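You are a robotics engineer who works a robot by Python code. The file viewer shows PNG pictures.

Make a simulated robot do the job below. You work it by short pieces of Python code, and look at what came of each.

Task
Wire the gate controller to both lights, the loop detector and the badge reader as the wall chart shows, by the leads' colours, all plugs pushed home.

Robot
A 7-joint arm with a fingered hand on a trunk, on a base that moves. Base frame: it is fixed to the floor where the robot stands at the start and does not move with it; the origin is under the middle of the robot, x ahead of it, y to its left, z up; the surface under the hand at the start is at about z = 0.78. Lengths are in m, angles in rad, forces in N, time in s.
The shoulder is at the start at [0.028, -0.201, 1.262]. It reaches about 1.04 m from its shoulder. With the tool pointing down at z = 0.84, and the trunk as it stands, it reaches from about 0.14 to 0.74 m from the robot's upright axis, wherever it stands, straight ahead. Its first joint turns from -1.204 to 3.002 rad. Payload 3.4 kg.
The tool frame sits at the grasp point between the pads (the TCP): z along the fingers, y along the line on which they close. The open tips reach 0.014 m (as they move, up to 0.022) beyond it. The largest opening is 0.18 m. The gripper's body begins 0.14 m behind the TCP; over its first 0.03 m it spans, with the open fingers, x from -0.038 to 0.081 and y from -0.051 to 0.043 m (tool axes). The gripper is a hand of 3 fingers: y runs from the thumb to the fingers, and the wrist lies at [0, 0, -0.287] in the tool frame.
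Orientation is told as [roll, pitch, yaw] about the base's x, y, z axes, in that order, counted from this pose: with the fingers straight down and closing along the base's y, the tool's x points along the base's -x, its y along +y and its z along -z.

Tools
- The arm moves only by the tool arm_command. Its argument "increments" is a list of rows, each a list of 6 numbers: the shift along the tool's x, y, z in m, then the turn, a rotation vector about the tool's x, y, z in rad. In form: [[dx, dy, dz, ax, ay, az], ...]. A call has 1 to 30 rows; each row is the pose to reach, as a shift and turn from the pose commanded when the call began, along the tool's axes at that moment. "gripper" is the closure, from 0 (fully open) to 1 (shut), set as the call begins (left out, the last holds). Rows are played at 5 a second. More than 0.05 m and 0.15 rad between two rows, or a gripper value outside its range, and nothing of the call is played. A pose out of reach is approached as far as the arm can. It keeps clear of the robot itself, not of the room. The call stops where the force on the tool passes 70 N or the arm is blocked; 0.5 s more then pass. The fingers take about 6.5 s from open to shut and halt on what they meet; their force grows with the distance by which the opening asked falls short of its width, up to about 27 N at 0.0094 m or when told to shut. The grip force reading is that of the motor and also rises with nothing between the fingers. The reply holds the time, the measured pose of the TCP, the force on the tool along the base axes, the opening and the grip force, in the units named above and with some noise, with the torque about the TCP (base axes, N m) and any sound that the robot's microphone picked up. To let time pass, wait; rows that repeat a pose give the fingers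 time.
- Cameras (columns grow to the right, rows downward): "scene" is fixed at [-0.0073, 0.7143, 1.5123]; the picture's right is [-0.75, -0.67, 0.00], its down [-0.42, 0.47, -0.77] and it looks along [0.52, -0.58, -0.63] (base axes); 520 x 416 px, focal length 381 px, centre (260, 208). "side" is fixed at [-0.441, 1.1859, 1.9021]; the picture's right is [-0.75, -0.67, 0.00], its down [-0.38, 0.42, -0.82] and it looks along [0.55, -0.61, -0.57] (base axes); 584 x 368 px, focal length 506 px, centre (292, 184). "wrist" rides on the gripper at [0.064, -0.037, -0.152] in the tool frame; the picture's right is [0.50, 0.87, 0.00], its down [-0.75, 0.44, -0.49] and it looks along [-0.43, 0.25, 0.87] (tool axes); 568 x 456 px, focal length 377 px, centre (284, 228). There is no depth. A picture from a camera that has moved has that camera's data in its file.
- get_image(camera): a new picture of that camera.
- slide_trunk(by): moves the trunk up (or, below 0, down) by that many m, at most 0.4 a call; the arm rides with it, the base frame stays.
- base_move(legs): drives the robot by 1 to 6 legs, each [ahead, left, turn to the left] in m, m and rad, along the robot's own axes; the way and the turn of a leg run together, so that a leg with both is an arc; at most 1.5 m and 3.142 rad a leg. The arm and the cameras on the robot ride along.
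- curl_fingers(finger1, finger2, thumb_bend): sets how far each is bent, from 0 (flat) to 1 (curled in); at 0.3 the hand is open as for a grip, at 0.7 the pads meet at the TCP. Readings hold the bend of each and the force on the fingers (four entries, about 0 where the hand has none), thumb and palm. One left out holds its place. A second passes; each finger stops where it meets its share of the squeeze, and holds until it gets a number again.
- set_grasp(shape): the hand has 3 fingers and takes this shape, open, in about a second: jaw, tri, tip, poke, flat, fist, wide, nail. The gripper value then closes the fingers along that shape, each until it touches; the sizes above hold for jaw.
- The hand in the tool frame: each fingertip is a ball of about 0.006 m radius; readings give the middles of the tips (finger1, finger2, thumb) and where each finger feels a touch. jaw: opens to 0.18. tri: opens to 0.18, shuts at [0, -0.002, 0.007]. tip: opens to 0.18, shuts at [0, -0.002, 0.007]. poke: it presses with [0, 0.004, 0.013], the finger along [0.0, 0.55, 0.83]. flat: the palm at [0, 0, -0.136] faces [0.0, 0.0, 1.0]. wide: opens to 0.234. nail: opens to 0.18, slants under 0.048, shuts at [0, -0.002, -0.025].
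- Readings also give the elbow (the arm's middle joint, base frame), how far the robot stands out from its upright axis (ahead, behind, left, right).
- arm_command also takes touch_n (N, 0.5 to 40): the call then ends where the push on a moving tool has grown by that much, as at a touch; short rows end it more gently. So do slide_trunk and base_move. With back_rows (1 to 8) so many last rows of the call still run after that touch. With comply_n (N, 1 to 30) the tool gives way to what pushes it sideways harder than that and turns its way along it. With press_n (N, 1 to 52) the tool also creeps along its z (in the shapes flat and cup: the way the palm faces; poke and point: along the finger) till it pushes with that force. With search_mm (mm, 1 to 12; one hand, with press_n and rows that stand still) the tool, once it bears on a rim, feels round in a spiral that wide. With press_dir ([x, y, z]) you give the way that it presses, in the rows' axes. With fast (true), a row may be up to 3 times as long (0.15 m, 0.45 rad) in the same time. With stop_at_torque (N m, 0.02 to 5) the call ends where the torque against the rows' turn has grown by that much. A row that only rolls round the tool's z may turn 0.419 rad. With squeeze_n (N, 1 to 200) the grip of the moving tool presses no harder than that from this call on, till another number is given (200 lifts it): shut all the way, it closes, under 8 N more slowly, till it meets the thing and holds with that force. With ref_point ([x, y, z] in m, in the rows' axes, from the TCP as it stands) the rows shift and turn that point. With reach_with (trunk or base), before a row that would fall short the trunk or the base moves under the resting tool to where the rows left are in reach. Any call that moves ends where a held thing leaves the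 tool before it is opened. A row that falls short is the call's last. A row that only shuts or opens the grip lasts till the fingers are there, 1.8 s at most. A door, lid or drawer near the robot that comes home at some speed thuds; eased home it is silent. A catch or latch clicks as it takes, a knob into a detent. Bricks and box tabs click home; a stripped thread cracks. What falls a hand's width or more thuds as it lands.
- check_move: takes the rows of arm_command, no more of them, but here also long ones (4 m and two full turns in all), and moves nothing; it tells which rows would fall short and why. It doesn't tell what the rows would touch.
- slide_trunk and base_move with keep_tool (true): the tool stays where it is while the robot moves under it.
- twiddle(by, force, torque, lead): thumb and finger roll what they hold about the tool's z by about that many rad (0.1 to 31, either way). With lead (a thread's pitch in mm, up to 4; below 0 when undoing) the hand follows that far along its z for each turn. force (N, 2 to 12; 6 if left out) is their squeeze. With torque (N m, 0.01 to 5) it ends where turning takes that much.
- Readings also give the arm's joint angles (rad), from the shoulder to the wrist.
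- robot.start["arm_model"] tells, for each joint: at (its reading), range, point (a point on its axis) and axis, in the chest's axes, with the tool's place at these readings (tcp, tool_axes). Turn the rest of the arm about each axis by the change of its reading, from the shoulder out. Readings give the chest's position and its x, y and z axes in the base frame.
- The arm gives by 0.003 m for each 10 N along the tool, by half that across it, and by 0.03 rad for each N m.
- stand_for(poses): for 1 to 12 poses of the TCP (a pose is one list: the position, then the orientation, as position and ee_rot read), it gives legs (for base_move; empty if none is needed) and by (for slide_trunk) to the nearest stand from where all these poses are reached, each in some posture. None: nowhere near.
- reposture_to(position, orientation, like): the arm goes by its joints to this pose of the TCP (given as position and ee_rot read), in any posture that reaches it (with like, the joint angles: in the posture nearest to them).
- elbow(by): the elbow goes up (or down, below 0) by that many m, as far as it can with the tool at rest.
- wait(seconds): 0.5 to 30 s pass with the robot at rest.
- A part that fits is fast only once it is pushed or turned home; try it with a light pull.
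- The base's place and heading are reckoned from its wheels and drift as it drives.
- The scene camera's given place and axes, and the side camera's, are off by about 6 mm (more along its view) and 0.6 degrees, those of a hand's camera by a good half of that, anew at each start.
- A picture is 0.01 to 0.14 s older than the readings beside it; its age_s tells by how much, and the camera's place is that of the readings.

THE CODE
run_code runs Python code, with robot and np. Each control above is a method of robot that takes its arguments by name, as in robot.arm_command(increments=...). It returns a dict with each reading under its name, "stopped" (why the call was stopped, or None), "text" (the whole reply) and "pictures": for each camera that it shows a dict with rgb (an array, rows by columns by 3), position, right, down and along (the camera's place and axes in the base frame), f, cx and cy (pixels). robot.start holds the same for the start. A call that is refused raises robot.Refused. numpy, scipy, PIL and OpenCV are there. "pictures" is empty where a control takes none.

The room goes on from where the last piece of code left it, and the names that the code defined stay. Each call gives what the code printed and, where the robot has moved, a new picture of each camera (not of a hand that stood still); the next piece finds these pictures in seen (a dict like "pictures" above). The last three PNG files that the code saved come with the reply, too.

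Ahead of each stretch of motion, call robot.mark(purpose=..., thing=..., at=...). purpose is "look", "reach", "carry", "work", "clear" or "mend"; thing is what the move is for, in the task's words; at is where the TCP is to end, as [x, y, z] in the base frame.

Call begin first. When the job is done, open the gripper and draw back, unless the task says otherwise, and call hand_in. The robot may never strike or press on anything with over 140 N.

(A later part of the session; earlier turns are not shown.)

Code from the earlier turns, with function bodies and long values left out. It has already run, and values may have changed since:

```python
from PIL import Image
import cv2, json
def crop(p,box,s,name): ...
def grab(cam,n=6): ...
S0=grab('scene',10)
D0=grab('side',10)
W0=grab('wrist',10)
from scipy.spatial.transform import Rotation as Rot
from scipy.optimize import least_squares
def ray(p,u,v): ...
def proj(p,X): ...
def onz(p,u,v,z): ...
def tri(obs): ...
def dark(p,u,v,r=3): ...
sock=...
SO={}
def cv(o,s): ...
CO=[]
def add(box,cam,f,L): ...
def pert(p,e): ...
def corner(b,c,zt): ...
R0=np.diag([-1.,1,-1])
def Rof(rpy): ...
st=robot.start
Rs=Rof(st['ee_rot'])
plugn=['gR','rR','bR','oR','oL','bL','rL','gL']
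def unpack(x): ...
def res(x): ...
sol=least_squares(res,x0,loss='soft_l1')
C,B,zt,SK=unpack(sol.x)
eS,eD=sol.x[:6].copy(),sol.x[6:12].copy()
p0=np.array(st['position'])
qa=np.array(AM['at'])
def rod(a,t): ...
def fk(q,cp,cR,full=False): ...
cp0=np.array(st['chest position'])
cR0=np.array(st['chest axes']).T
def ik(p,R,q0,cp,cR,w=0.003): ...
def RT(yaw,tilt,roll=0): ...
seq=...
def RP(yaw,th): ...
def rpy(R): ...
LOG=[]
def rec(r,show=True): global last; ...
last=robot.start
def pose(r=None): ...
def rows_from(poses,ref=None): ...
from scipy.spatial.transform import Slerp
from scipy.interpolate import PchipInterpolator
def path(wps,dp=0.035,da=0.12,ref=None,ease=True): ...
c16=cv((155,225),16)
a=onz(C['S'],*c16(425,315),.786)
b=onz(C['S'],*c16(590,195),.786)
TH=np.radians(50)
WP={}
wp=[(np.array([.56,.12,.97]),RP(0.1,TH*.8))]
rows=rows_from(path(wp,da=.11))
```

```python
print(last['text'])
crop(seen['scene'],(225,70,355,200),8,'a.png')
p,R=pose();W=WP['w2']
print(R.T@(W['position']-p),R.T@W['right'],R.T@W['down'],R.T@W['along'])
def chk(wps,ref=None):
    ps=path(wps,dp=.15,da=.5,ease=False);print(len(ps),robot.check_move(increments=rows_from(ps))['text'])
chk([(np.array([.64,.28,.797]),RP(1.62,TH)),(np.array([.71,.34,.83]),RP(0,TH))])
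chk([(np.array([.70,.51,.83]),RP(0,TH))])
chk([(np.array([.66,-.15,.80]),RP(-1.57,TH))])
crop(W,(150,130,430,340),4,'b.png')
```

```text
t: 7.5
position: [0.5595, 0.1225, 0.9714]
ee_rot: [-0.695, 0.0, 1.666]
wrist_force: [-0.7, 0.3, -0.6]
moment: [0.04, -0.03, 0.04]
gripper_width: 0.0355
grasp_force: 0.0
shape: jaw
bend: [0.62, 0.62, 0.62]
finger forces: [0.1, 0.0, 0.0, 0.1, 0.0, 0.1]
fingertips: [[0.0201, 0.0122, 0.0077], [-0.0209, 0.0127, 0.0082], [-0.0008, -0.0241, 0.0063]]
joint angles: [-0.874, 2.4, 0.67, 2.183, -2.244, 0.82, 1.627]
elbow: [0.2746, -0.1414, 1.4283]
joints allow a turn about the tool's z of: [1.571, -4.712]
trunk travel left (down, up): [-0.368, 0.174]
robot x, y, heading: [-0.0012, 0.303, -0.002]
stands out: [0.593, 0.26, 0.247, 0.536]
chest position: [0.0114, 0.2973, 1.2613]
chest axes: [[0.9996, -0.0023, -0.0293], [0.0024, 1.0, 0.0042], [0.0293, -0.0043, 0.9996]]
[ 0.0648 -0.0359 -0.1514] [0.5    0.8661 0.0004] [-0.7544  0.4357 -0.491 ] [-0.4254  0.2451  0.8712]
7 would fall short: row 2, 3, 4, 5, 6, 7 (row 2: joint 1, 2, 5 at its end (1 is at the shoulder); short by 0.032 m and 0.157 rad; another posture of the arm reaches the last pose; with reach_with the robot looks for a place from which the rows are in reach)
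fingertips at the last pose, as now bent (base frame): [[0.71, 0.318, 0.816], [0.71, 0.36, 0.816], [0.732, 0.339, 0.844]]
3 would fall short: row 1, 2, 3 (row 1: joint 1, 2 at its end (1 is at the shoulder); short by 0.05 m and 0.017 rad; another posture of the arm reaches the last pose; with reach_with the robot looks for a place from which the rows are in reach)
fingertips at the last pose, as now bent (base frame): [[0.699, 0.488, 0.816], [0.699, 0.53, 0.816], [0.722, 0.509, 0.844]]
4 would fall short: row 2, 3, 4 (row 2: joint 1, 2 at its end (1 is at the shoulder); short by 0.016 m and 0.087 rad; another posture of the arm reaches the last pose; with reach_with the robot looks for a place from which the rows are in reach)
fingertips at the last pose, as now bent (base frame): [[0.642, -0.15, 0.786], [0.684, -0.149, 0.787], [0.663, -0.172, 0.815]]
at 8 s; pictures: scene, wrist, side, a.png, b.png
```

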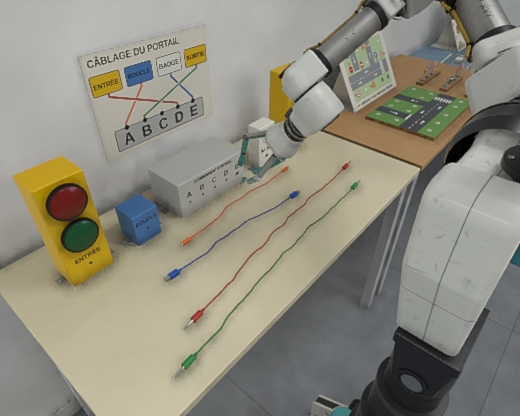

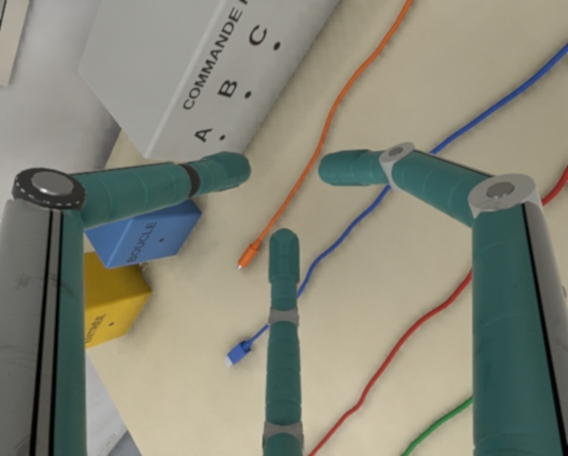

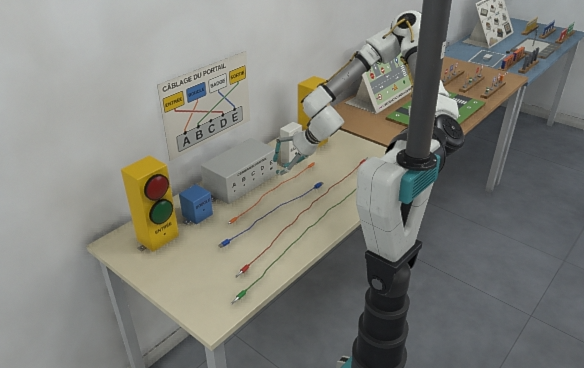

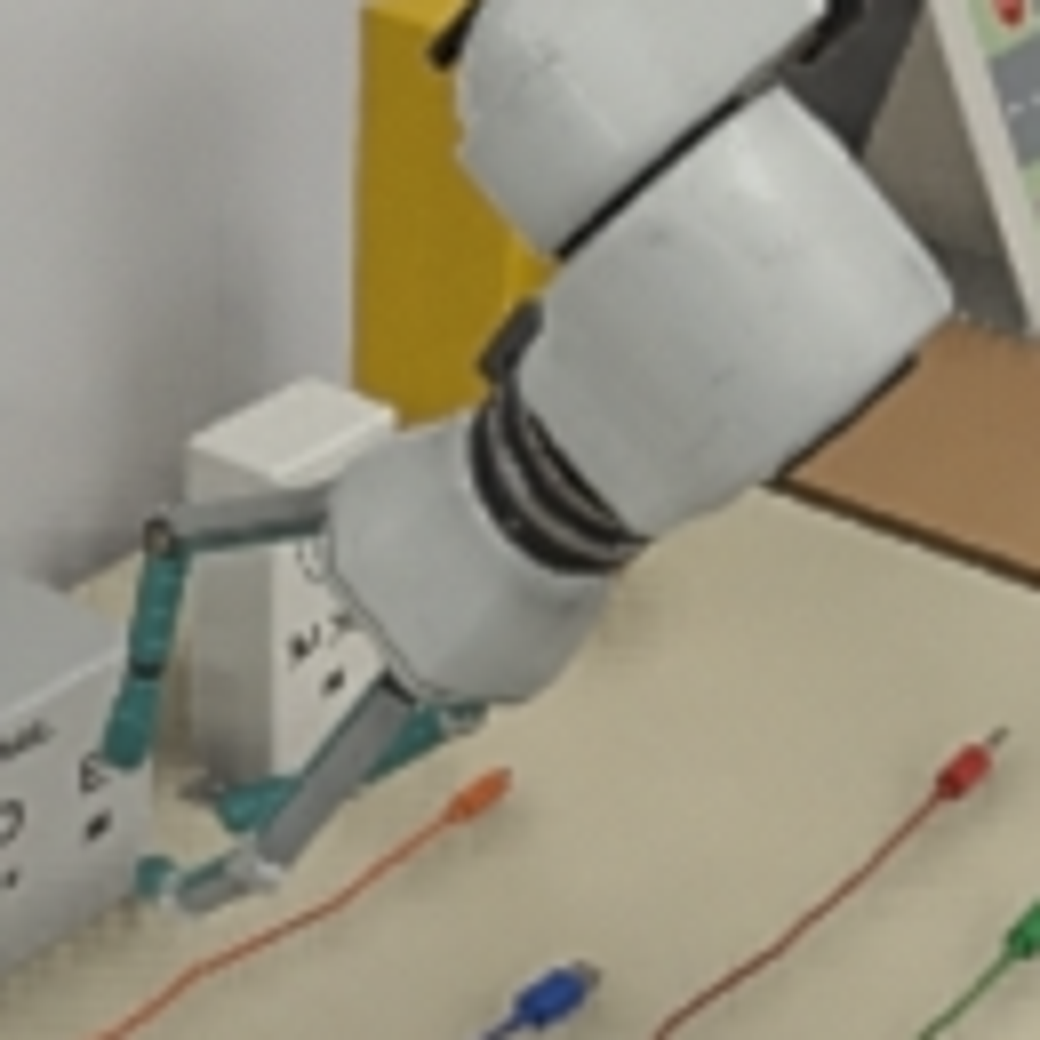

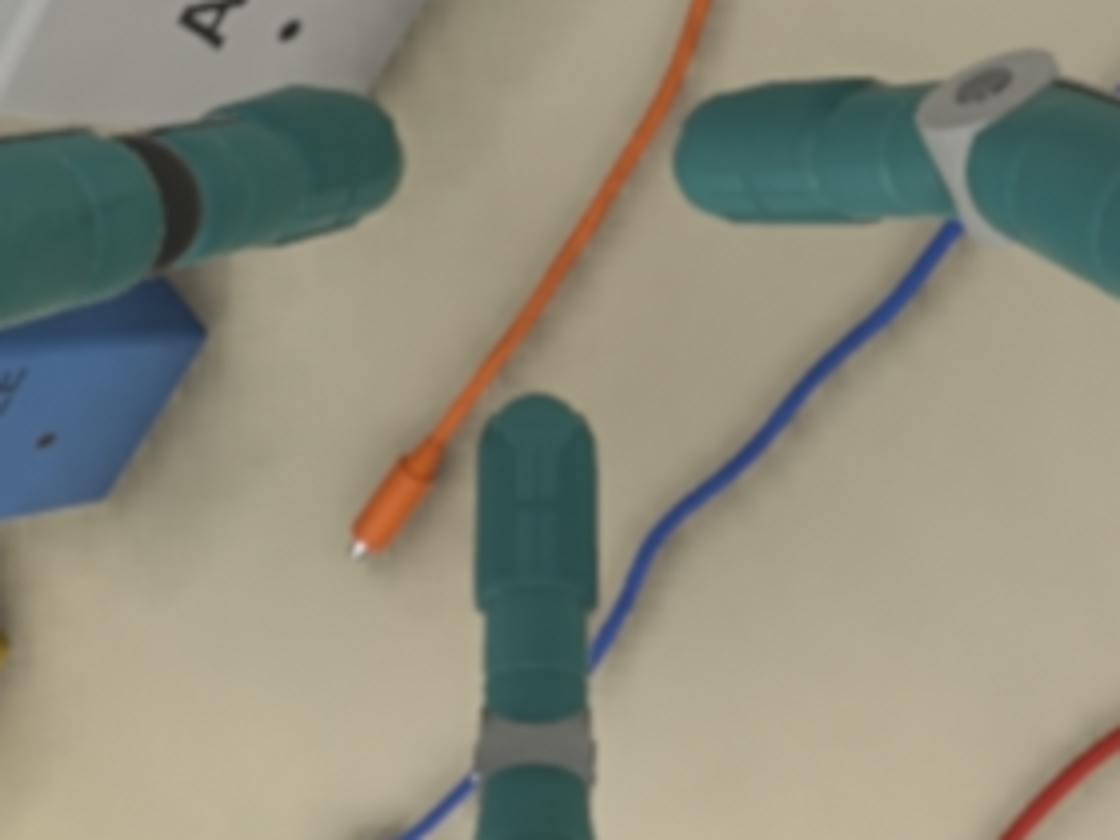

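```python
def Sc(pic,cam='scene'): return pert(pic,eS if cam=='scene' else eD)
RAD=[np.array([np.cos(np.pi/6),.5,0]),np.array([-np.cos(np.pi/6),.5,0]),np.array([0,-1.,0])]
c8=cv((225,70),8);Sx=Sc(seen['scene']);pts=[]
for uv in [(158,535),(146,668),(124,750)]:
    nrm=R[:,0];d=ray(Sx,*c8(*uv));o=Sx['position'];X=o+d*((p-o)@nrm)/(d@nrm);t=R.T@(X-p);pts.append([t@RAD[2],t[2]])
pts=np.array(pts);pts+=np.array([.0241,.0063])-pts[-1];pts=np.vstack([[.0334,-.137],pts]);print(pts,np.linalg.norm(np.diff(pts,axis=0),axis=1),np.degrees(np.arctan2(*np.diff(pts,axis=0).T)))
for i,off,uvs in [(0,-1,[(1001,378),(792,301)]),(2,1,[(100,362)])]:
  for uv in uvs:
    n_=np.cross(RAD[i],[0,0,1]);n_*=np.sign(n_@[.064,-.037,0]);nrm=R@n_;d=ray(W,uv[0]/2,uv[1]/2);o=W['position'];X=o+d*((p+nrm*.0075-o)@nrm)/(d@nrm);t=R.T@(X-p);print(i,t@RAD[i],t[2])
def chest(r=None):
    r=r or last;return np.array(r['chest position']),np.array(r['chest axes']).T
cp,cR=chest()
for th in (45,50):
  for q0 in ([.8,.45,-.7,1.,-1.4,1.3,-1.5],[1.3,.5,-1.5,1.,-1.,.8,-1.],[1.6,.4,-2.3,1.,-1.,.5,-.5]):
    q,e=ik(np.array([.615,.255,.875]),RP(1.62,np.radians(th)),np.array(q0),cp,cR);print(th,q,e,fk(q,cp,cR,1)[2][3])
```

```text
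[[ 0.0334 -0.137 ]
 [ 0.0647 -0.0672]
 [ 0.0382 -0.0262]
 [ 0.0241  0.0063]] [0.0765 0.0489 0.0354] [ 24.1866 -32.845  -23.5499]
0 0.06438065942060257 -0.06996362059057627
0 0.05170664997808516 -0.021239872159174666
2 0.0669257726470726 -0.06818705959532236
45 [ 0.8566  0.5512 -0.7698  1.129  -1.4992  1.3904 -1.3744] 1.4610194158877483e-05 [ 0.2947 -0.0797  1.0494]
45 [ 1.1876  0.7028 -1.483   1.1637 -0.9652  1.0683 -1.4795] 2.7194704168289306e-05 [ 0.318  -0.1215  1.1389]
45 [ 1.3802  0.7098 -1.8462  1.203  -0.6771  0.9351 -1.5965] 7.780673887593768e-05 [ 0.3315 -0.1244  1.1858]
50 [ 0.8193  0.543  -0.7322  1.0895 -1.4341  1.3864 -1.4478] 8.254309882510342e-06 [ 0.2879 -0.0777  1.0395]
50 [ 1.1237  0.7034 -1.4257  1.1307 -0.8981  1.0832 -1.566 ] 3.47338345897374e-05 [ 0.3102 -0.1218  1.1224]
50 [ 1.3088  0.7204 -1.7826  1.1725 -0.6122  0.9603 -1.6845] 8.419583575908195e-05 [ 0.3238 -0.1274  1.1669]
at 8 s; pictures: none, as the robot has not moved
```

```python
qc=np.array(last['joint angles'])
for tgt,yw in [([.58,.22,.98],1.62),([.45,.2,1.0],1.62),([.38,.18,1.02],1.62)]:
    q,e=ik(np.array(tgt),RP(yw,TH),np.array([.9,.9,-1.1,1.6,-1.3,1.1,-1.]),cp,cR);print(tgt,q,e)
    for s in np.linspace(0,1,9):
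        pp,RR,ps,_=fk(qc+(q-qc)*s,cp,cR,1);print('  ',pp,RR[:,2],ps[3])
```

```text
[0.58, 0.22, 0.98] [ 1.0129  0.8172 -1.0062  1.3607 -1.14    1.3023 -1.3053] 3.458086851597032e-05
   [0.5609 0.1262 0.9726] [ 0.6405  0.0552 -0.766 ] [ 0.2775 -0.1419  1.4266]
   [ 0.5841 -0.0345  1.0173] [ 0.6393 -0.1837 -0.7467] [ 0.1986 -0.1987  1.432 ]
   [ 0.5597 -0.1509  1.0277] [ 0.5516 -0.2854 -0.7838] [ 0.1271 -0.2422  1.4027]
   [ 0.525  -0.2048  0.9999] [ 0.4543 -0.23   -0.8606] [ 0.0774 -0.2702  1.3454]
   [ 0.5082 -0.1931  0.953 ] [ 0.3856 -0.0439 -0.9216] [ 0.0596 -0.2811  1.2727]
   [ 0.5179 -0.1257  0.9145] [ 0.333   0.2133 -0.9185] [ 0.0771 -0.2745  1.2001]
   [ 0.5442 -0.0209  0.9049] [ 0.2581  0.4703 -0.8439] [ 0.1261 -0.2509  1.1433]
   [0.5696 0.1005 0.9296] [ 0.1327  0.6661 -0.7339] [ 0.1966 -0.2117  1.1144]
   [0.58 0.22 0.98] [-0.0376  0.7651 -0.6428] [ 0.2741 -0.1591  1.1198]
[0.45, 0.2, 1.0] [ 0.8499  1.1354 -0.9573  1.8357 -1.0793  1.151  -1.1962] 2.406279739325715e-05
   [0.5609 0.1262 0.9726] [ 0.6405  0.0552 -0.766 ] [ 0.2775 -0.1419  1.4266]
   [0.561  0.0001 1.0006] [ 0.6155 -0.1331 -0.7768] [ 0.2096 -0.1888  1.4378]
   [ 0.5319 -0.0858  1.008 ] [ 0.5351 -0.2107 -0.8181] [ 0.1451 -0.2275  1.4229]
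   [ 0.4958 -0.1228  0.9935] [ 0.4451 -0.1659 -0.88  ] [ 0.0937 -0.2564  1.3853]
   [ 0.4694 -0.1115  0.9682] [ 0.371  -0.0152 -0.9285] [ 0.0629 -0.2746  1.3317]
   [ 0.4582 -0.0599  0.9478] [ 0.3089  0.2026 -0.9293] [ 0.0574 -0.2813  1.2715]
   [0.4578 0.0189 0.9449] [ 0.2342  0.4367 -0.8686] [ 0.0775 -0.2766  1.2149]
   [0.4582 0.11   0.9638] [ 0.1214  0.6369 -0.7614] [ 0.1198 -0.2607  1.1716]
   [0.45 0.2  1.  ] [-0.0377  0.7651 -0.6428] [ 0.1774 -0.2347  1.149 ]
[0.38, 0.18, 1.02] [ 0.806   1.3633 -0.9823  2.0524 -0.9758  1.0509 -1.2371] 5.163074813085789e-05
   [0.5609 0.1262 0.9726] [ 0.6405  0.0552 -0.766 ] [ 0.2775 -0.1419  1.4266]
   [0.5476 0.0159 0.9926] [ 0.5967 -0.1122 -0.7946] [ 0.2158 -0.1816  1.443 ]
   [ 0.5123 -0.057   0.9988] [ 0.51   -0.1799 -0.8412] [ 0.1554 -0.2159  1.4379]
   [ 0.4715 -0.0871  0.9902] [ 0.4152 -0.1389 -0.8991] [ 0.1038 -0.2437  1.413 ]
   [ 0.4378 -0.0763  0.9746] [ 0.3341 -0.0021 -0.9426] [ 0.067  -0.2641  1.373 ]
   [ 0.416  -0.0323  0.9634] [ 0.2663  0.1987 -0.9432] [ 0.0495 -0.2768  1.3242]
   [0.4036 0.0332 0.966 ] [ 0.1945  0.421  -0.886 ] [ 0.0528 -0.2815  1.2741]
   [0.3938 0.1077 0.9858] [ 0.097   0.6213 -0.7776] [ 0.0759 -0.2784  1.2304]
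   [0.38 0.18 1.02] [-0.0378  0.7651 -0.6429] [ 0.1151 -0.2677  1.1996]
at 8 s; pictures: none, as the robot has not moved
```

```python
robot.mark(purpose='reach',thing='left plug of the orange lead',at=[0.64,0.28,0.80])
for tgt,yw in [([.58,.22,.98],1.62),([.45,.2,1.0],1.62),([.38,.18,1.02],1.62),([.34,.13,1.04],1.62)]:
    q,e=ik(np.array(tgt),RP(yw,TH),np.array([.9,.9,-1.1,1.6,-1.3,1.1,-1.]),cp,cR)
    try:
        r=rec(robot.reposture_to(position=tgt,orientation=[float(x) for x in rpy(RP(yw,TH))],like=[float(x) for x in q]));break
    except robot.Refused as ex: print(tgt,ex)
```

```text
{'stopped': None, 't': 12.3, 'position': [0.5809, 0.22, 0.9798], 'ee_rot': [-0.875, -0.001, -3.094], 'wrist_force': [0.0, -0.2, 1.3], 'moment': [0.0, 0.02, 0.02], 'gripper_width': 0.0357, 'grasp_force': 0.1, 'bend': [0.62, 0.62, 0.62], 'finger forces': [0.1, 0.0, 0.0, 0.0, 0.0, 0.0], 'fingertips': [[0.0201, 0.0122, 0.0077], [-0.0209, 0.0127, 0.0082], [-0.0008, -0.0241, 0.0063]], 'joint angles': [-1.171, 2.395, 0.56, 1.553, 0.009, 0.817, -1.962], 'elbow': [0.3108, -0.1499, 1.345], 'robot x, y, heading': [-0.0012, 0.303, -0.002]}
at 12 s; pictures: scene, wrist, side
```

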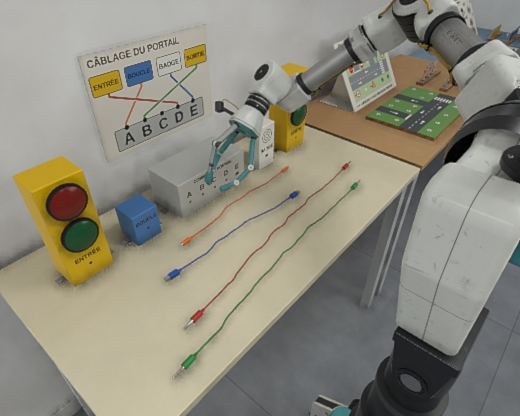

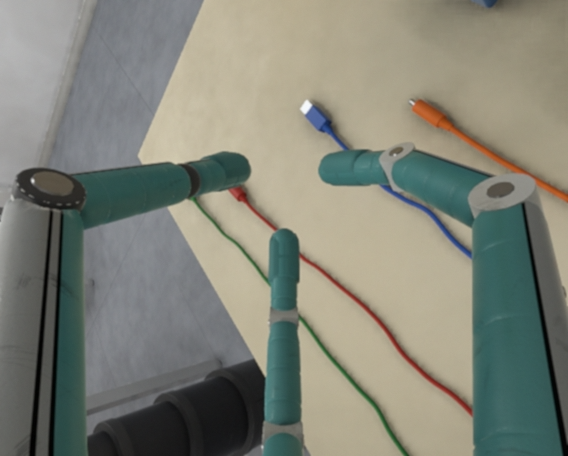

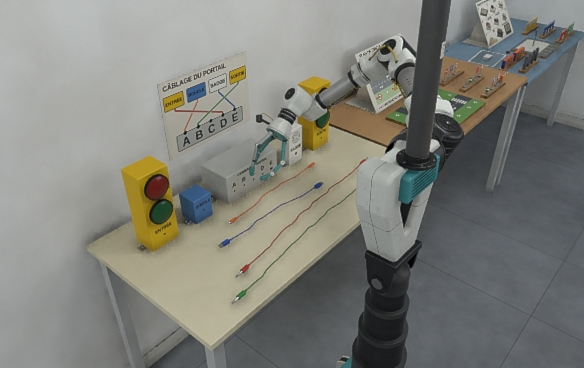

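```python
WP['w3']=grab('wrist',10)
qc=np.array(last['joint angles']);cp,cR=chest();p,R=pose()
def dev(q):
    P_=np.array([fk(qc+(q-qc)*s,cp,cR)[0] for s in np.linspace(0,1,17)]);a,b=P_[0],P_[-1]
    t=np.clip((P_-a)@(b-a)/((b-a)@(b-a)),0,1);d=np.linalg.norm(P_-(a+t[:,None]*(b-a)),axis=1).max()
    d2=np.linalg.norm(P_-(a+np.linspace(0,1,17)[:,None]*(b-a)),axis=1).max()
    return np.array([d,d2,min(a[2],b[2])-P_[:,2].min(),P_[:,0].max()])
for tgt in [[.48,.18,.96],[.44,.16,.97],[.42,.12,.97],[.38,.12,1.0],[.46,.08,.97]]:
  for q0 in ([.9,.9,-1.1,1.6,-1.3,1.1,-1.],[.2,1.1,-.4,1.8,-1.,1.1,-1.],[-.3,1.1,0,1.8,-1.,1.1,-1.]):
    q,e=ik(np.array(tgt),RP(1.62,TH),np.array(q0),cp,cR);print(tgt,np.round(q,2),round(e,4),dev(q))
```

```text
[0.48, 0.18, 0.96] [ 0.82  1.08 -0.97  1.68 -1.08  1.18 -1.32] 0.0 [0.2657 0.2869 0.0035 0.5844]
[0.48, 0.18, 0.96] [ 0.59  0.93 -0.58  1.67 -1.28  1.37 -1.24] 0.0 [0.2478 0.2711 0.006  0.5811]
[0.48, 0.18, 0.96] [ 0.51  0.83 -0.4   1.66 -1.38  1.5  -1.21] 0.0001 [0.2437 0.269  0.0082 0.5795]
[0.44, 0.16, 0.97] [ 0.76  1.21 -0.96  1.8  -1.02  1.14 -1.35] 0.0 [0.228  0.2538 0.0006 0.5808]
[0.44, 0.16, 0.97] [ 0.47  1.04 -0.5   1.79 -1.22  1.34 -1.25] 0.0 [0.203  0.232  0.0018 0.5776]
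[0.44, 0.16, 0.97] [ 0.39  0.93 -0.33  1.78 -1.32  1.46 -1.21] 0.0001 [0.1979 0.2304 0.0028 0.5776]
[0.42, 0.12, 0.97] [ 0.73  1.33 -0.98  1.82 -0.92  1.13 -1.47] 0.0001 [0.1965 0.2334 0.     0.5799]
[0.42, 0.12, 0.97] [ 0.34  1.15 -0.42  1.8  -1.13  1.34 -1.34] 0.0 [0.1646 0.2031 0.     0.5776]
[0.42, 0.12, 0.97] [ 0.27  1.03 -0.25  1.79 -1.23  1.46 -1.29] 0.0001 [0.1601 0.2025 0.     0.5776]
[0.38, 0.12, 1.0] [ 0.79  1.47 -1.06  1.97 -0.85  1.07 -1.48] 0.0001 [0.1854 0.2109 0.     0.5776]
[0.38, 0.12, 1.0] [ 0.18  1.28 -0.28  1.95 -1.05  1.27 -1.32] 0.0 [0.134  0.1584 0.     0.5776]
[0.38, 0.12, 1.0] [ 0.13  1.16 -0.15  1.94 -1.14  1.39 -1.26] 0.0 [0.1313 0.1606 0.     0.5776]
[0.46, 0.08, 0.97] [ 0.76  1.27 -0.94  1.63 -0.92  1.27 -1.54] 0.0 [0.1848 0.2482 0.     0.5841]
[0.46, 0.08, 0.97] [ 0.46  1.1  -0.45  1.61 -1.13  1.45 -1.43] 0.0 [0.1633 0.2271 0.     0.581 ]
[0.46, 0.08, 0.97] [ 0.39  1.   -0.28  1.6  -1.24  1.56 -1.38] 0.0001 [0.1611 0.2265 0.     0.5798]
at 12 s; pictures: none, as the robot has not moved
```

```python
tgt=[.38,.12,1.0]
robot.mark(purpose='mend',thing='arm posture, to reach the orange plug',at=tgt)
q,e=ik(np.array(tgt),RP(1.62,TH),np.array([.2,1.1,-.4,1.8,-1.,1.1,-1.]),cp,cR)
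r=rec(robot.reposture_to(position=tgt,orientation=[float(x) for x in rpy(RP(1.62,TH))],like=[float(x) for x in q]))
chk([(np.array([.64,.28,.797]),RP(1.62,TH)),(np.array([.66,.33,.87]),RP(0,TH)),(np.array([.71,.34,.83]),RP(0,TH)),(np.array([.66,-.15,.80]),RP(-1.57,TH)),(np.array([.71,.19,.83]),RP(0,TH))])
```

```text
{'stopped': None, 't': 15.8, 'position': [0.3792, 0.1193, 0.9982], 'ee_rot': [-0.871, -0.004, -3.09], 'wrist_force': [0.6, 0.8, -0.1], 'moment': [0.03, -0.02, 0.01], 'gripper_width': 0.0357, 'grasp_force': 0.0, 'bend': [0.62, 0.62, 0.62], 'finger forces': [0.0, 0.1, 0.0, 0.0, 0.0, 0.1], 'fingertips': [[0.0201, 0.0122, 0.0077], [-0.0209, 0.0127, 0.0082], [-0.0008, -0.0241, 0.0063]], 'joint angles': [0.206, 1.272, -0.3, 1.962, -1.063, 1.272, -1.288], 'elbow': [0.0746, -0.2631, 1.1482], 'robot x, y, heading': [-0.0013, 0.303, -0.002]}
13 every row is in reach
fingertips at the last pose, as now bent (base frame): [[0.71, 0.169, 0.819], [0.71, 0.211, 0.819], [0.732, 0.19, 0.847]]
at 16 s; pictures: scene, wrist, side
```

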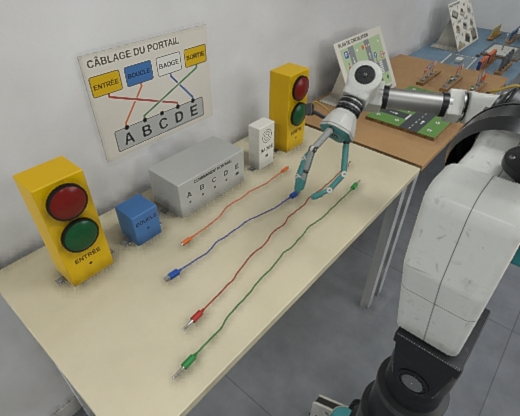

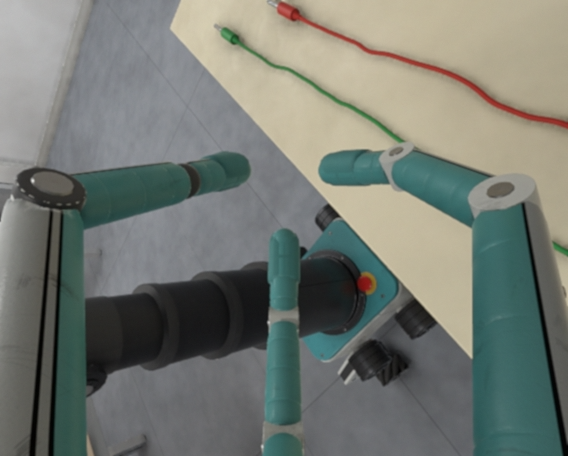

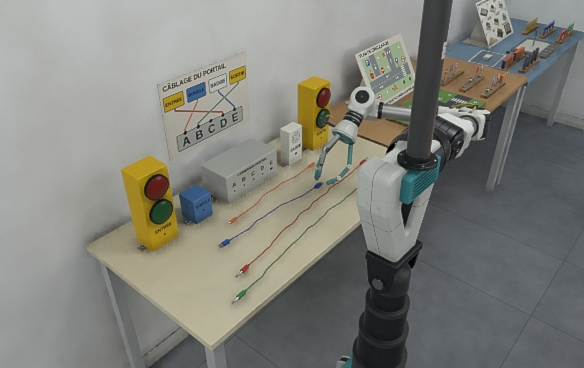

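```python
WP['w4']=grab('wrist',10)
robot.mark(purpose='reach',thing='left plug of the orange lead',at=[0.64,0.275,0.797])
def go(wps,dp=.035,da=.11,**kw):
    rows=rows_from(path(wps,dp=dp,da=da));assert len(rows)<=30,len(rows)
    c=robot.check_move(increments=rows)['text']
    if not c.startswith('every row'): print(c);raise RuntimeError('short')
    return rec(robot.arm_command(increments=rows,**kw))
r=go([(np.array([.57,.235,.92]),RP(1.62,TH)),(np.array([.637,.270,.836]),RP(1.62,TH))],dp=.03,gripper=0.85)
ps=[robot.get_image(camera='wrist')['pictures']['wrist'] for i in range(6)]
print(np.array([np.r_[x['position'],x['along']] for x in ps]))
WP['w5']=grab('wrist',12)
crop(WP['w5'],(150,60,450,300),4,'a.png')
```

```text
{'stopped': None, 't': 18.8, 'position': [0.6387, 0.2692, 0.8413], 'ee_rot': [-0.88, 0.002, -3.094], 'wrist_force': [-0.5, -0.5, -1.3], 'moment': [0.0, 0.01, 0.03], 'gripper_width': 0.0268, 'grasp_force': 0.1, 'bend': [0.64, 0.64, 0.64], 'finger forces': [0.0, 0.1, 0.0, 0.0, 0.0, 0.1], 'fingertips': [[0.0175, 0.0106, 0.0077], [-0.0168, 0.01, 0.0074], [0.0005, -0.0193, 0.0073]], 'joint angles': [0.852, 0.452, -0.761, 0.923, -1.45, 1.358, -1.538], 'elbow': [0.3005, -0.0462, 1.0363], "joints allow a turn about the tool's z of": [4.538, -1.396], 'robot x, y, heading': [-0.0012, 0.303, -0.002]}
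[[ 0.7061  0.18    0.9658 -0.4488  0.4908 -0.7469]
 [ 0.7061  0.18    0.9658 -0.4488  0.4908 -0.7469]
 [ 0.7061  0.18    0.9658 -0.4488  0.4908 -0.7469]
 [ 0.7061  0.18    0.9658 -0.4488  0.4908 -0.7469]
 [ 0.7061  0.18    0.9658 -0.4488  0.4908 -0.7469]
 [ 0.7061  0.18    0.9658 -0.4488  0.4908 -0.7469]]
at 19 s; pictures: scene, wrist, side, a.png
```

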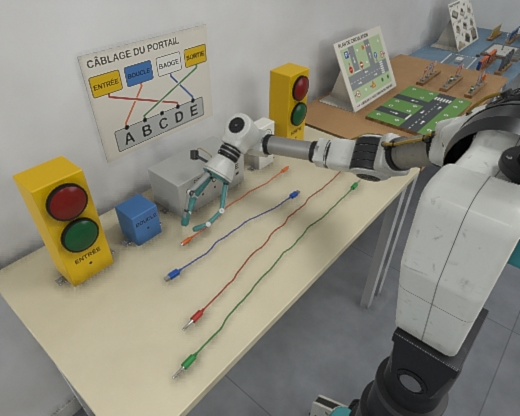

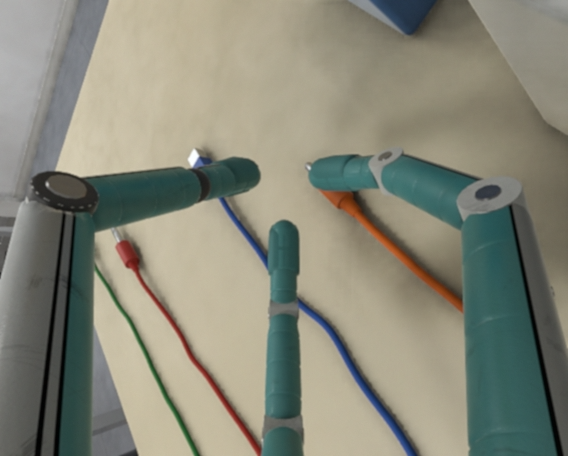

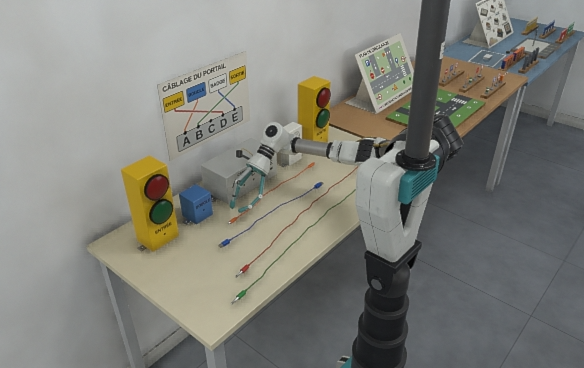

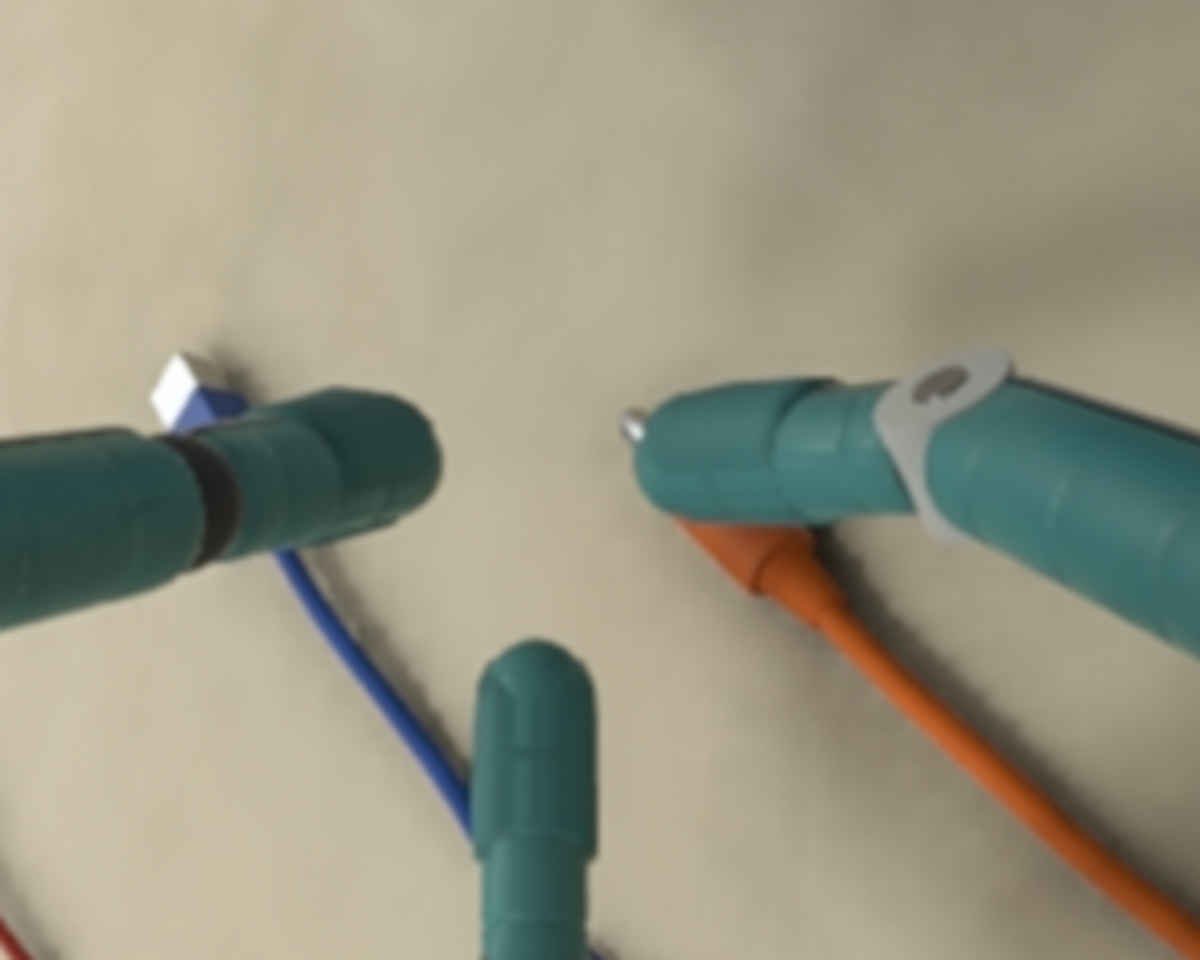

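```python
print([ (k,list(r['pictures'].keys())) for k,r in enumerate(LOG)])
def tile(items,name,s=10,n=40,cols=3):
    ims=[]
    for pic,(u,v) in items:
        u0,v0=int(u-n/2),int(v-n/2);im=np.array(Image.fromarray(pic['rgb']).crop((u0,v0,u0+n,v0+n)).resize((n*s,n*s),Image.BICUBIC))
        cv2.putText(im,f'{u0},{v0}',(3,14),0,.5,(0,0,0),1);ims.append(im)
    while len(ims)%cols:ims.append(ims[0]*0)
    Image.fromarray(np.vstack([np.hstack(ims[i:i+cols]) for i in range(0,len(ims),cols)])).save(name)
tile([(WP['w1'],(386,359)),(WP['w2'],(249,255)),(WP['w3'],(431,114)),(WP['w1'],(453,354)),(WP['w2'],(239,353)),(WP['w3'],(317,117))],'a.png',s=8,n=54)
tile([(W0,(283,350)),(W0,(70,90)),(W0,(500,90)),(WP['w4'],(283,245)),(WP['w4'],(230,170)),(WP['w4'],(338,168)),(WP['w5'],(283,237)),(WP['w5'],(242,175)),(WP['w5'],(328,173))],'b.png',s=7,n=60)
crop(WP['w1'],(0,150,568,456),2,'c.png')
```

```text
[(0, []), (1, []), (2, []), (3, []), (4, [])]
at 19 s; pictures: a.png, b.png, c.png
```

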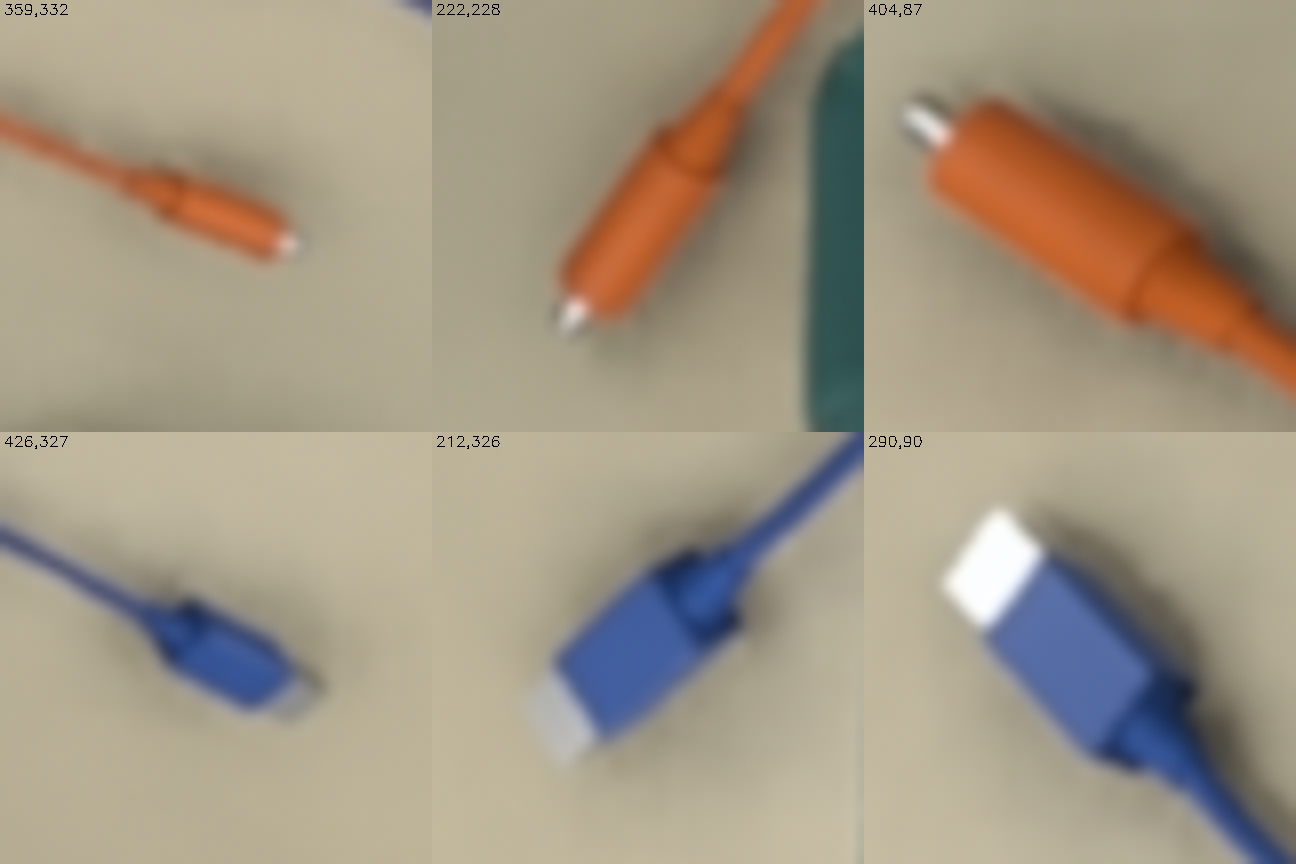

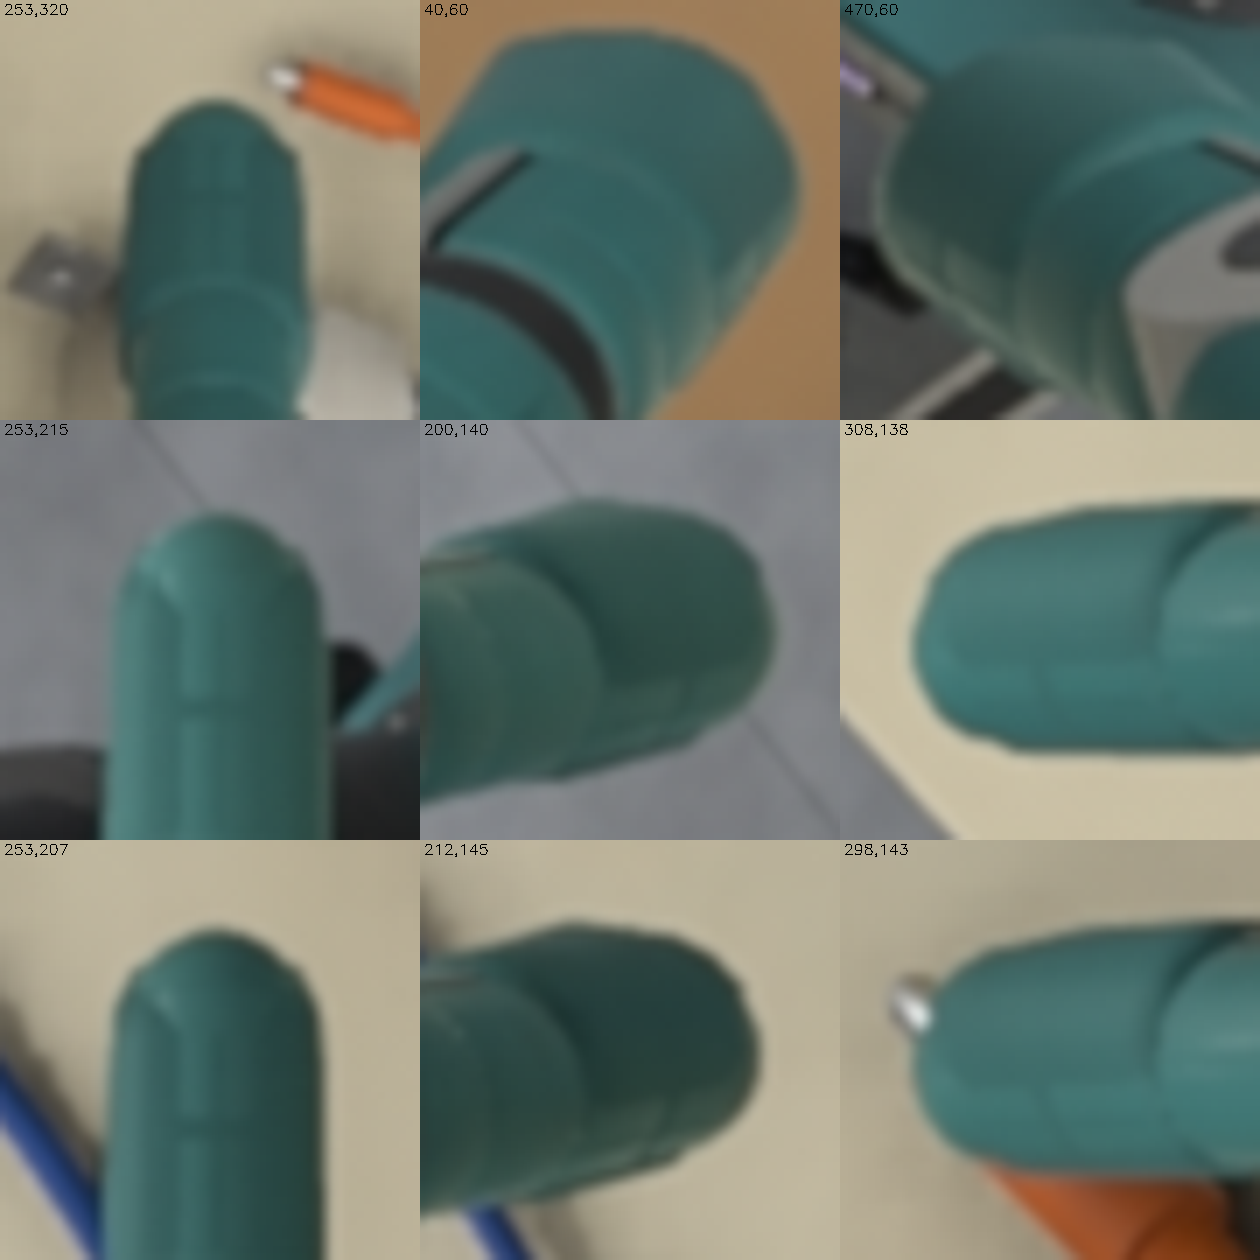

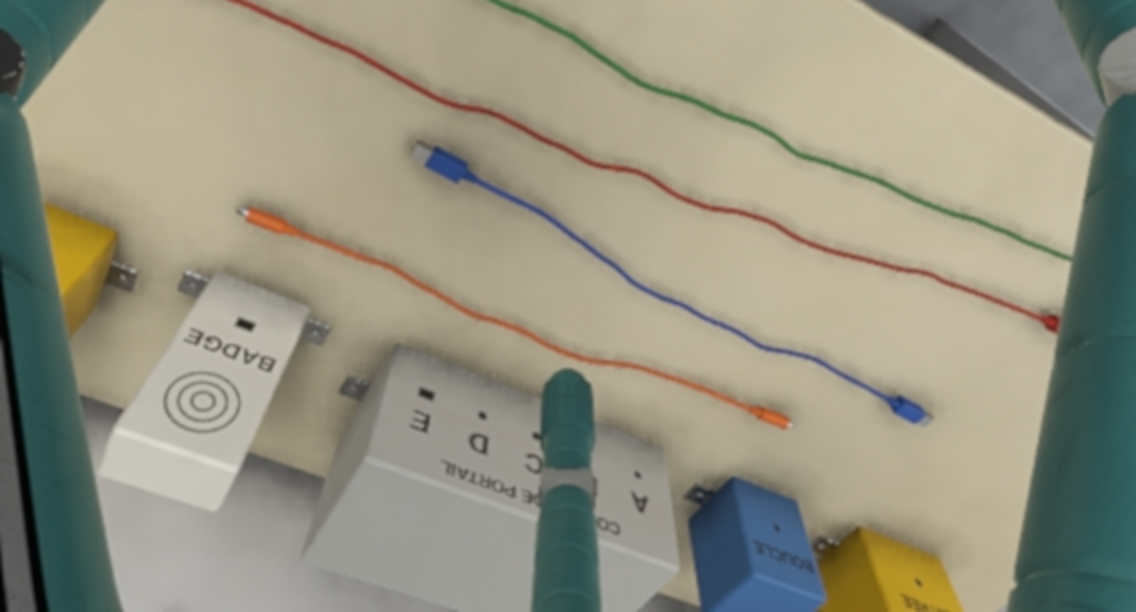

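```python
camP=np.array([0.0641,-0.037,-0.152]);_a=np.arcsin(0.491)
camR=np.stack([[.5,np.sqrt(3)/2,0],[-np.cos(_a)*np.sqrt(3)/2,np.cos(_a)/2,-np.sin(_a)],[-np.sin(_a)*np.sqrt(3)/2,np.sin(_a)/2,np.cos(_a)]],1)
def tcp_of(pic):
    Rc=np.stack([pic['right'],pic['down'],pic['along']],1);R=Rot.from_matrix(Rc@camR.T).as_matrix();return pic['position']-R@camP,R
for k,r in zip(['w1','w2','w3','w4','w5'],LOG):
    p,R=tcp_of(WP[k]);print(k,R.T@(p-r['position']),Rot.from_matrix(Rof(r['ee_rot']).T@R).as_rotvec())
def wcam(pic,e=None):
    e=eW if e is None else e
    p,R=tcp_of(pic);return pert(pic,np.r_[R@e[:3],R@e[3:]])
TOOLPIC=dict(position=camP,right=camR[:,0],down=camR[:,1],along=camR[:,2],f=W0['f'],cx=284.,cy=228.)
OB=[] # (pic name, feature, u, v, sigma)
for k,uv in dict(BAD=(245,324),E=(426,394),D=(482,415),A=(637,475),BOU=(777,528),ENT=(919,582)).items(): OB.append(('w1',k,*dark(WP['w1'],uv[0]/2,uv[1]/2+150,6 if k in('BAD','E') else 4),.3))
for k,uv in dict(A=(446,275),B=(496,189),C=(554,92),BOU=(323,480),ENT=(223,649)).items(): OB.append(('w2',k,*dark(WP['w2'],uv[0]/2,uv[1]/2,6 if k in 'ABC' else 4),.3))
def T(o,off,s): return lambda u,v:(o[0]+(u-off[0])/s,o[1]+(v-off[1])/s)
for w,f,L,sg in [('w2',T((212,326),(432,432),8),[(553,661),(603,743),(652,577),(703,655)],.5),('w3',T((290,90),(864,432),8),[(1045,552),(982,634),(1153,674),(1090,755)],.5),('w1',T((426,327),(0,432),8),[(250,712),(286,678),(168,662),(202,632)],.8)]:
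    for n,uv in zip(['b1','b2','b3','b4'],L):OB.append((w,n,*f(*uv),sg))
OB+=[('w1','ot',359+296/8,332+247/8,.7),('w2','ot',222+134/8,228+325/8,.7),('w3','ot',404+51/8,87+110/8,.7),('w5','ot',298+72/7,143+160/7,1),
('w1','or',359+175/8,332+193/8,.7),('w2','or',222+256/8,228+155/8,.5),('w3','or',404+301/8,87+280/8,.5),('w5','or',150+783/4,60+562/4,.7)]
WC=[('w2','BOU',(-1,0,0),(403/2,427/2)),('w2','BOU',(1,0,0),(352/2,510/2)),('w2','BOU',(1,0,1),(215/2,537/2)),('w2','ENT',(-1,0,0),(304/2,582/2)),('w2','CTL',(1,0,1),(293/2,317/2)),('w2','CTL',(1,1,1),(156/2,139/2)),('w1','BAD',(1,0,0),(311/2,150+306/2)),('w1','BAD',(-1,0,0),(218/2,150+268/2)),('w1','CTL',(-1,0,0),(397/2,150+342/2)),('w1','SOR',(1,0,0),(120/2,150+231/2))]
FT=[(LOG[3]['fingertips'],1,284,228.1),(LOG[3]['fingertips'],2,251,170.7),(LOG[3]['fingertips'],0,318.3,170.1),(LOG[4]['fingertips'],1,284,219.6),(LOG[4]['fingertips'],2,260.9,175.7),(LOG[4]['fingertips'],0,308.4,175.6),(st['fingertips'],1,283.9,334.1),
(LOG[3]['fingertips'],0,308+(960-840)/7,138+(733-420)/7),(LOG[3]['fingertips'],0,308+(952-840)/7,138+(555-420)/7),(LOG[3]['fingertips'],2,200+(735-420)/7,140+(717-420)/7),(LOG[3]['fingertips'],2,200+(745-420)/7,140+(548-420)/7)]
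free=['b1','b2','b3','b4','ot','or']
def BA(free,x0=None,show=True):
    global eW,eS,eD,B,SK,zt,FP,PE
    wn=sorted({o[0] for o in OB});nf=len(free)
    def un(x):
        C,B,zt,SK=unpack(x[:71]);e=x[12:18];b=x[71:74];rb=x[74]
        q=wcam(W0,e);Rz=Rot.from_rotvec([0,0,b[2]]).as_matrix();C['W']=pert(q,np.r_[Rz@q['position']-q['position']+[b[0],b[1],0],0,0,b[2]])
        SK.update(zip(free,x[75:75+3*nf].reshape(-1,3)));pe=x[75+3*nf:].reshape(-1,6)
        for w,d in zip(wn,pe):C[w]=pert(wcam(WP[w],e),d)
        return C,B,zt,SK,e,b,rb,pe
    def rs(x,v=False):
        C,B,zt,SK,e,b,rb,pe=un(x);r=[]
        for box,cam,c,uv in CO: r+=list((proj(C[cam],corner(B[box],c,zt))-uv)/0.5)
        for k in list(sock)+plugn:
            for p,u,v_ in SO[k]:
                cam='S' if p is S0 else 'D' if p is D0 else 'W'
                if k=='oL' and cam=='W':continue
                r+=list((proj(C[cam],SK[k])-[u,v_])/(0.3 if k in sock else 0.7))
        for w,k,u,v_,sg in OB:
            d=proj(C[w],SK[k])-[u,v_];r+=list(d/sg)
            if v and np.abs(d).max()>.6:print(w,k,d)
        for w,box,c,uv in WC: r+=list((proj(C[w],corner(B[box],c,zt))-uv)/1.)
        tc=pert(TOOLPIC,e);ft=[]
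        for tips,i,u,v_ in FT: ft.append(np.linalg.norm(np.cross(np.array(tips[i])-tc['position'],ray(tc,u,v_)))-rb)
        r+=list(np.array(ft)/.0005);r.append((rb-.006)/.0005)
        for rr,z,u in [(.096,.007,283.9),(.024,.007,284),(.064,-.068,283.5)]: r.append((proj(tc,RAD[1]*rr+[0,0,z])[0]-u)/.6)
        if v:print('ft',np.array(ft),r[-3:])
        r+=list(x[:18]/np.r_[[.008]*3,[.01]*3,[.008]*3,[.01]*3,[.003]*3,[.006]*3]);r.append((zt-.78)/.005);r+=list(b/[.006,.006,.008])
        r+=list((pe/np.r_[[.0003]*3,[.0007]*3]).ravel())
        return np.array(r)
    xx=np.r_[sol.x[:12],np.zeros(6),sol.x[18:71],0,0,0,.006,np.ravel([tri([(WP[w],u,v) for w,k2,u,v,_ in OB if k2==k])[0] for k in free]),np.zeros(6*len(wn))]
    s=least_squares(rs,xx,loss='soft_l1',x_scale='jac',max_nfev=30);rs(s.x,show)
    C_,B,zt,SK,eW,b,rb,pe=un(s.x);eS,eD=s.x[:6],s.x[6:12];PE=dict(zip(wn,pe))
    if show:
        cov=np.sqrt(np.diag(np.linalg.inv(s.jac.T@s.jac)))
        print('rms',np.sqrt(np.mean(s.fun**2)),'eW',eW,cov[12:18],'b',b,'rb',rb,'zt',zt,cov[48]);print(pe)
        for k in B:print(k,B[k])
        for k in SK:print(k,SK[k])
BA(free)
```

```text
w1 [-0.0012 -0.      0.0003] [0.0005 0.0001 0.0026]
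w2 [0.0007 0.001  0.0006] [ 0.0004 -0.0001  0.0001]
w3 [-0.0005 -0.0001  0.0012] [-0.0013 -0.003   0.0001]
w4 [ 0.0002 -0.0011  0.0001] [0.     0.0004 0.001 ]
w5 [-0.001   0.0006  0.0014] [-0.0037 -0.0016 -0.0007]
w1 b2 [ 1.4907 -0.1765]
w1 b4 [ 1.2377 -0.426 ]
w3 ot [0.4315 0.7048]
w5 ot [-0.393  -0.8749]
w1 or [-0.6455  0.1548]
ft [-0.0008  0.0003 -0.0006 -0.0006 -0.0002  0.0011  0.0004 -0.0003  0.0004  0.      0.001 ] [np.float64(-0.37776078513786615), np.float64(0.3460634086698633), np.float64(-0.0867296214002522)]
rms 0.5817823812837222 eW [-0.0034  0.0017  0.0011  0.0046  0.0041 -0.004 ] [0.0006 0.0003 0.001  0.001  0.0019 0.0023] b [-0.0028  0.0012 -0.0037] rb 0.006204489082885255 zt 0.7802832242470262 0.0016658442498166228
[[ 0.      0.0001  0.0002  0.0005 -0.0005  0.0004]
 [ 0.     -0.0002 -0.0001 -0.0002 -0.     -0.0003]
 [-0.0001 -0.0002 -0.0001 -0.0004  0.0001  0.0001]
 [ 0.      0.0002  0.0001  0.0003  0.     -0.0001]]
ENT [0.7191 0.5182 0.0235 0.1079 0.0867 0.2872]
BOU [0.7219 0.3482 0.0079 0.077  0.079  0.0958]
CTL [0.7251 0.0982 0.0153 0.2663 0.1383 0.1159]
BAD [ 0.7289 -0.1516  0.0137  0.0794  0.047   0.1563]
SOR [ 0.7321 -0.3218  0.0203  0.1082  0.0861  0.2855]
ENT [0.7191 0.5182 0.8221]
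BOU [0.7219 0.3482 0.8219]
A [0.7235 0.1983 0.8226]
B [0.7243 0.1482 0.8226]
C [0.7251 0.0982 0.8226]
D [0.7258 0.0481 0.8226]
E [ 0.7266 -0.0019  0.8226]
BAD [ 0.7289 -0.1516  0.8226]
SOR [ 0.7321 -0.3218  0.8214]
gR [ 0.427  -0.2452  0.7873]
rR [ 0.5117 -0.3278  0.7873]
bR [ 0.5473 -0.0757  0.7853]
oR [ 0.6599 -0.1719  0.7853]
oL [0.6367 0.2896 0.7853]
bL [0.5688 0.3887 0.7853]
rL [0.4304 0.4324 0.7873]
gL [0.3596 0.5156 0.7873]
b1 [0.5774 0.4001 0.7892]
b2 [0.5638 0.4015 0.789 ]
b3 [0.5753 0.3747 0.7883]
b4 [0.5623 0.3752 0.7887]
ot [0.6367 0.3112 0.7855]
or [0.6385 0.2767 0.7842]
at 19 s; pictures: none, as the robot has not moved
```

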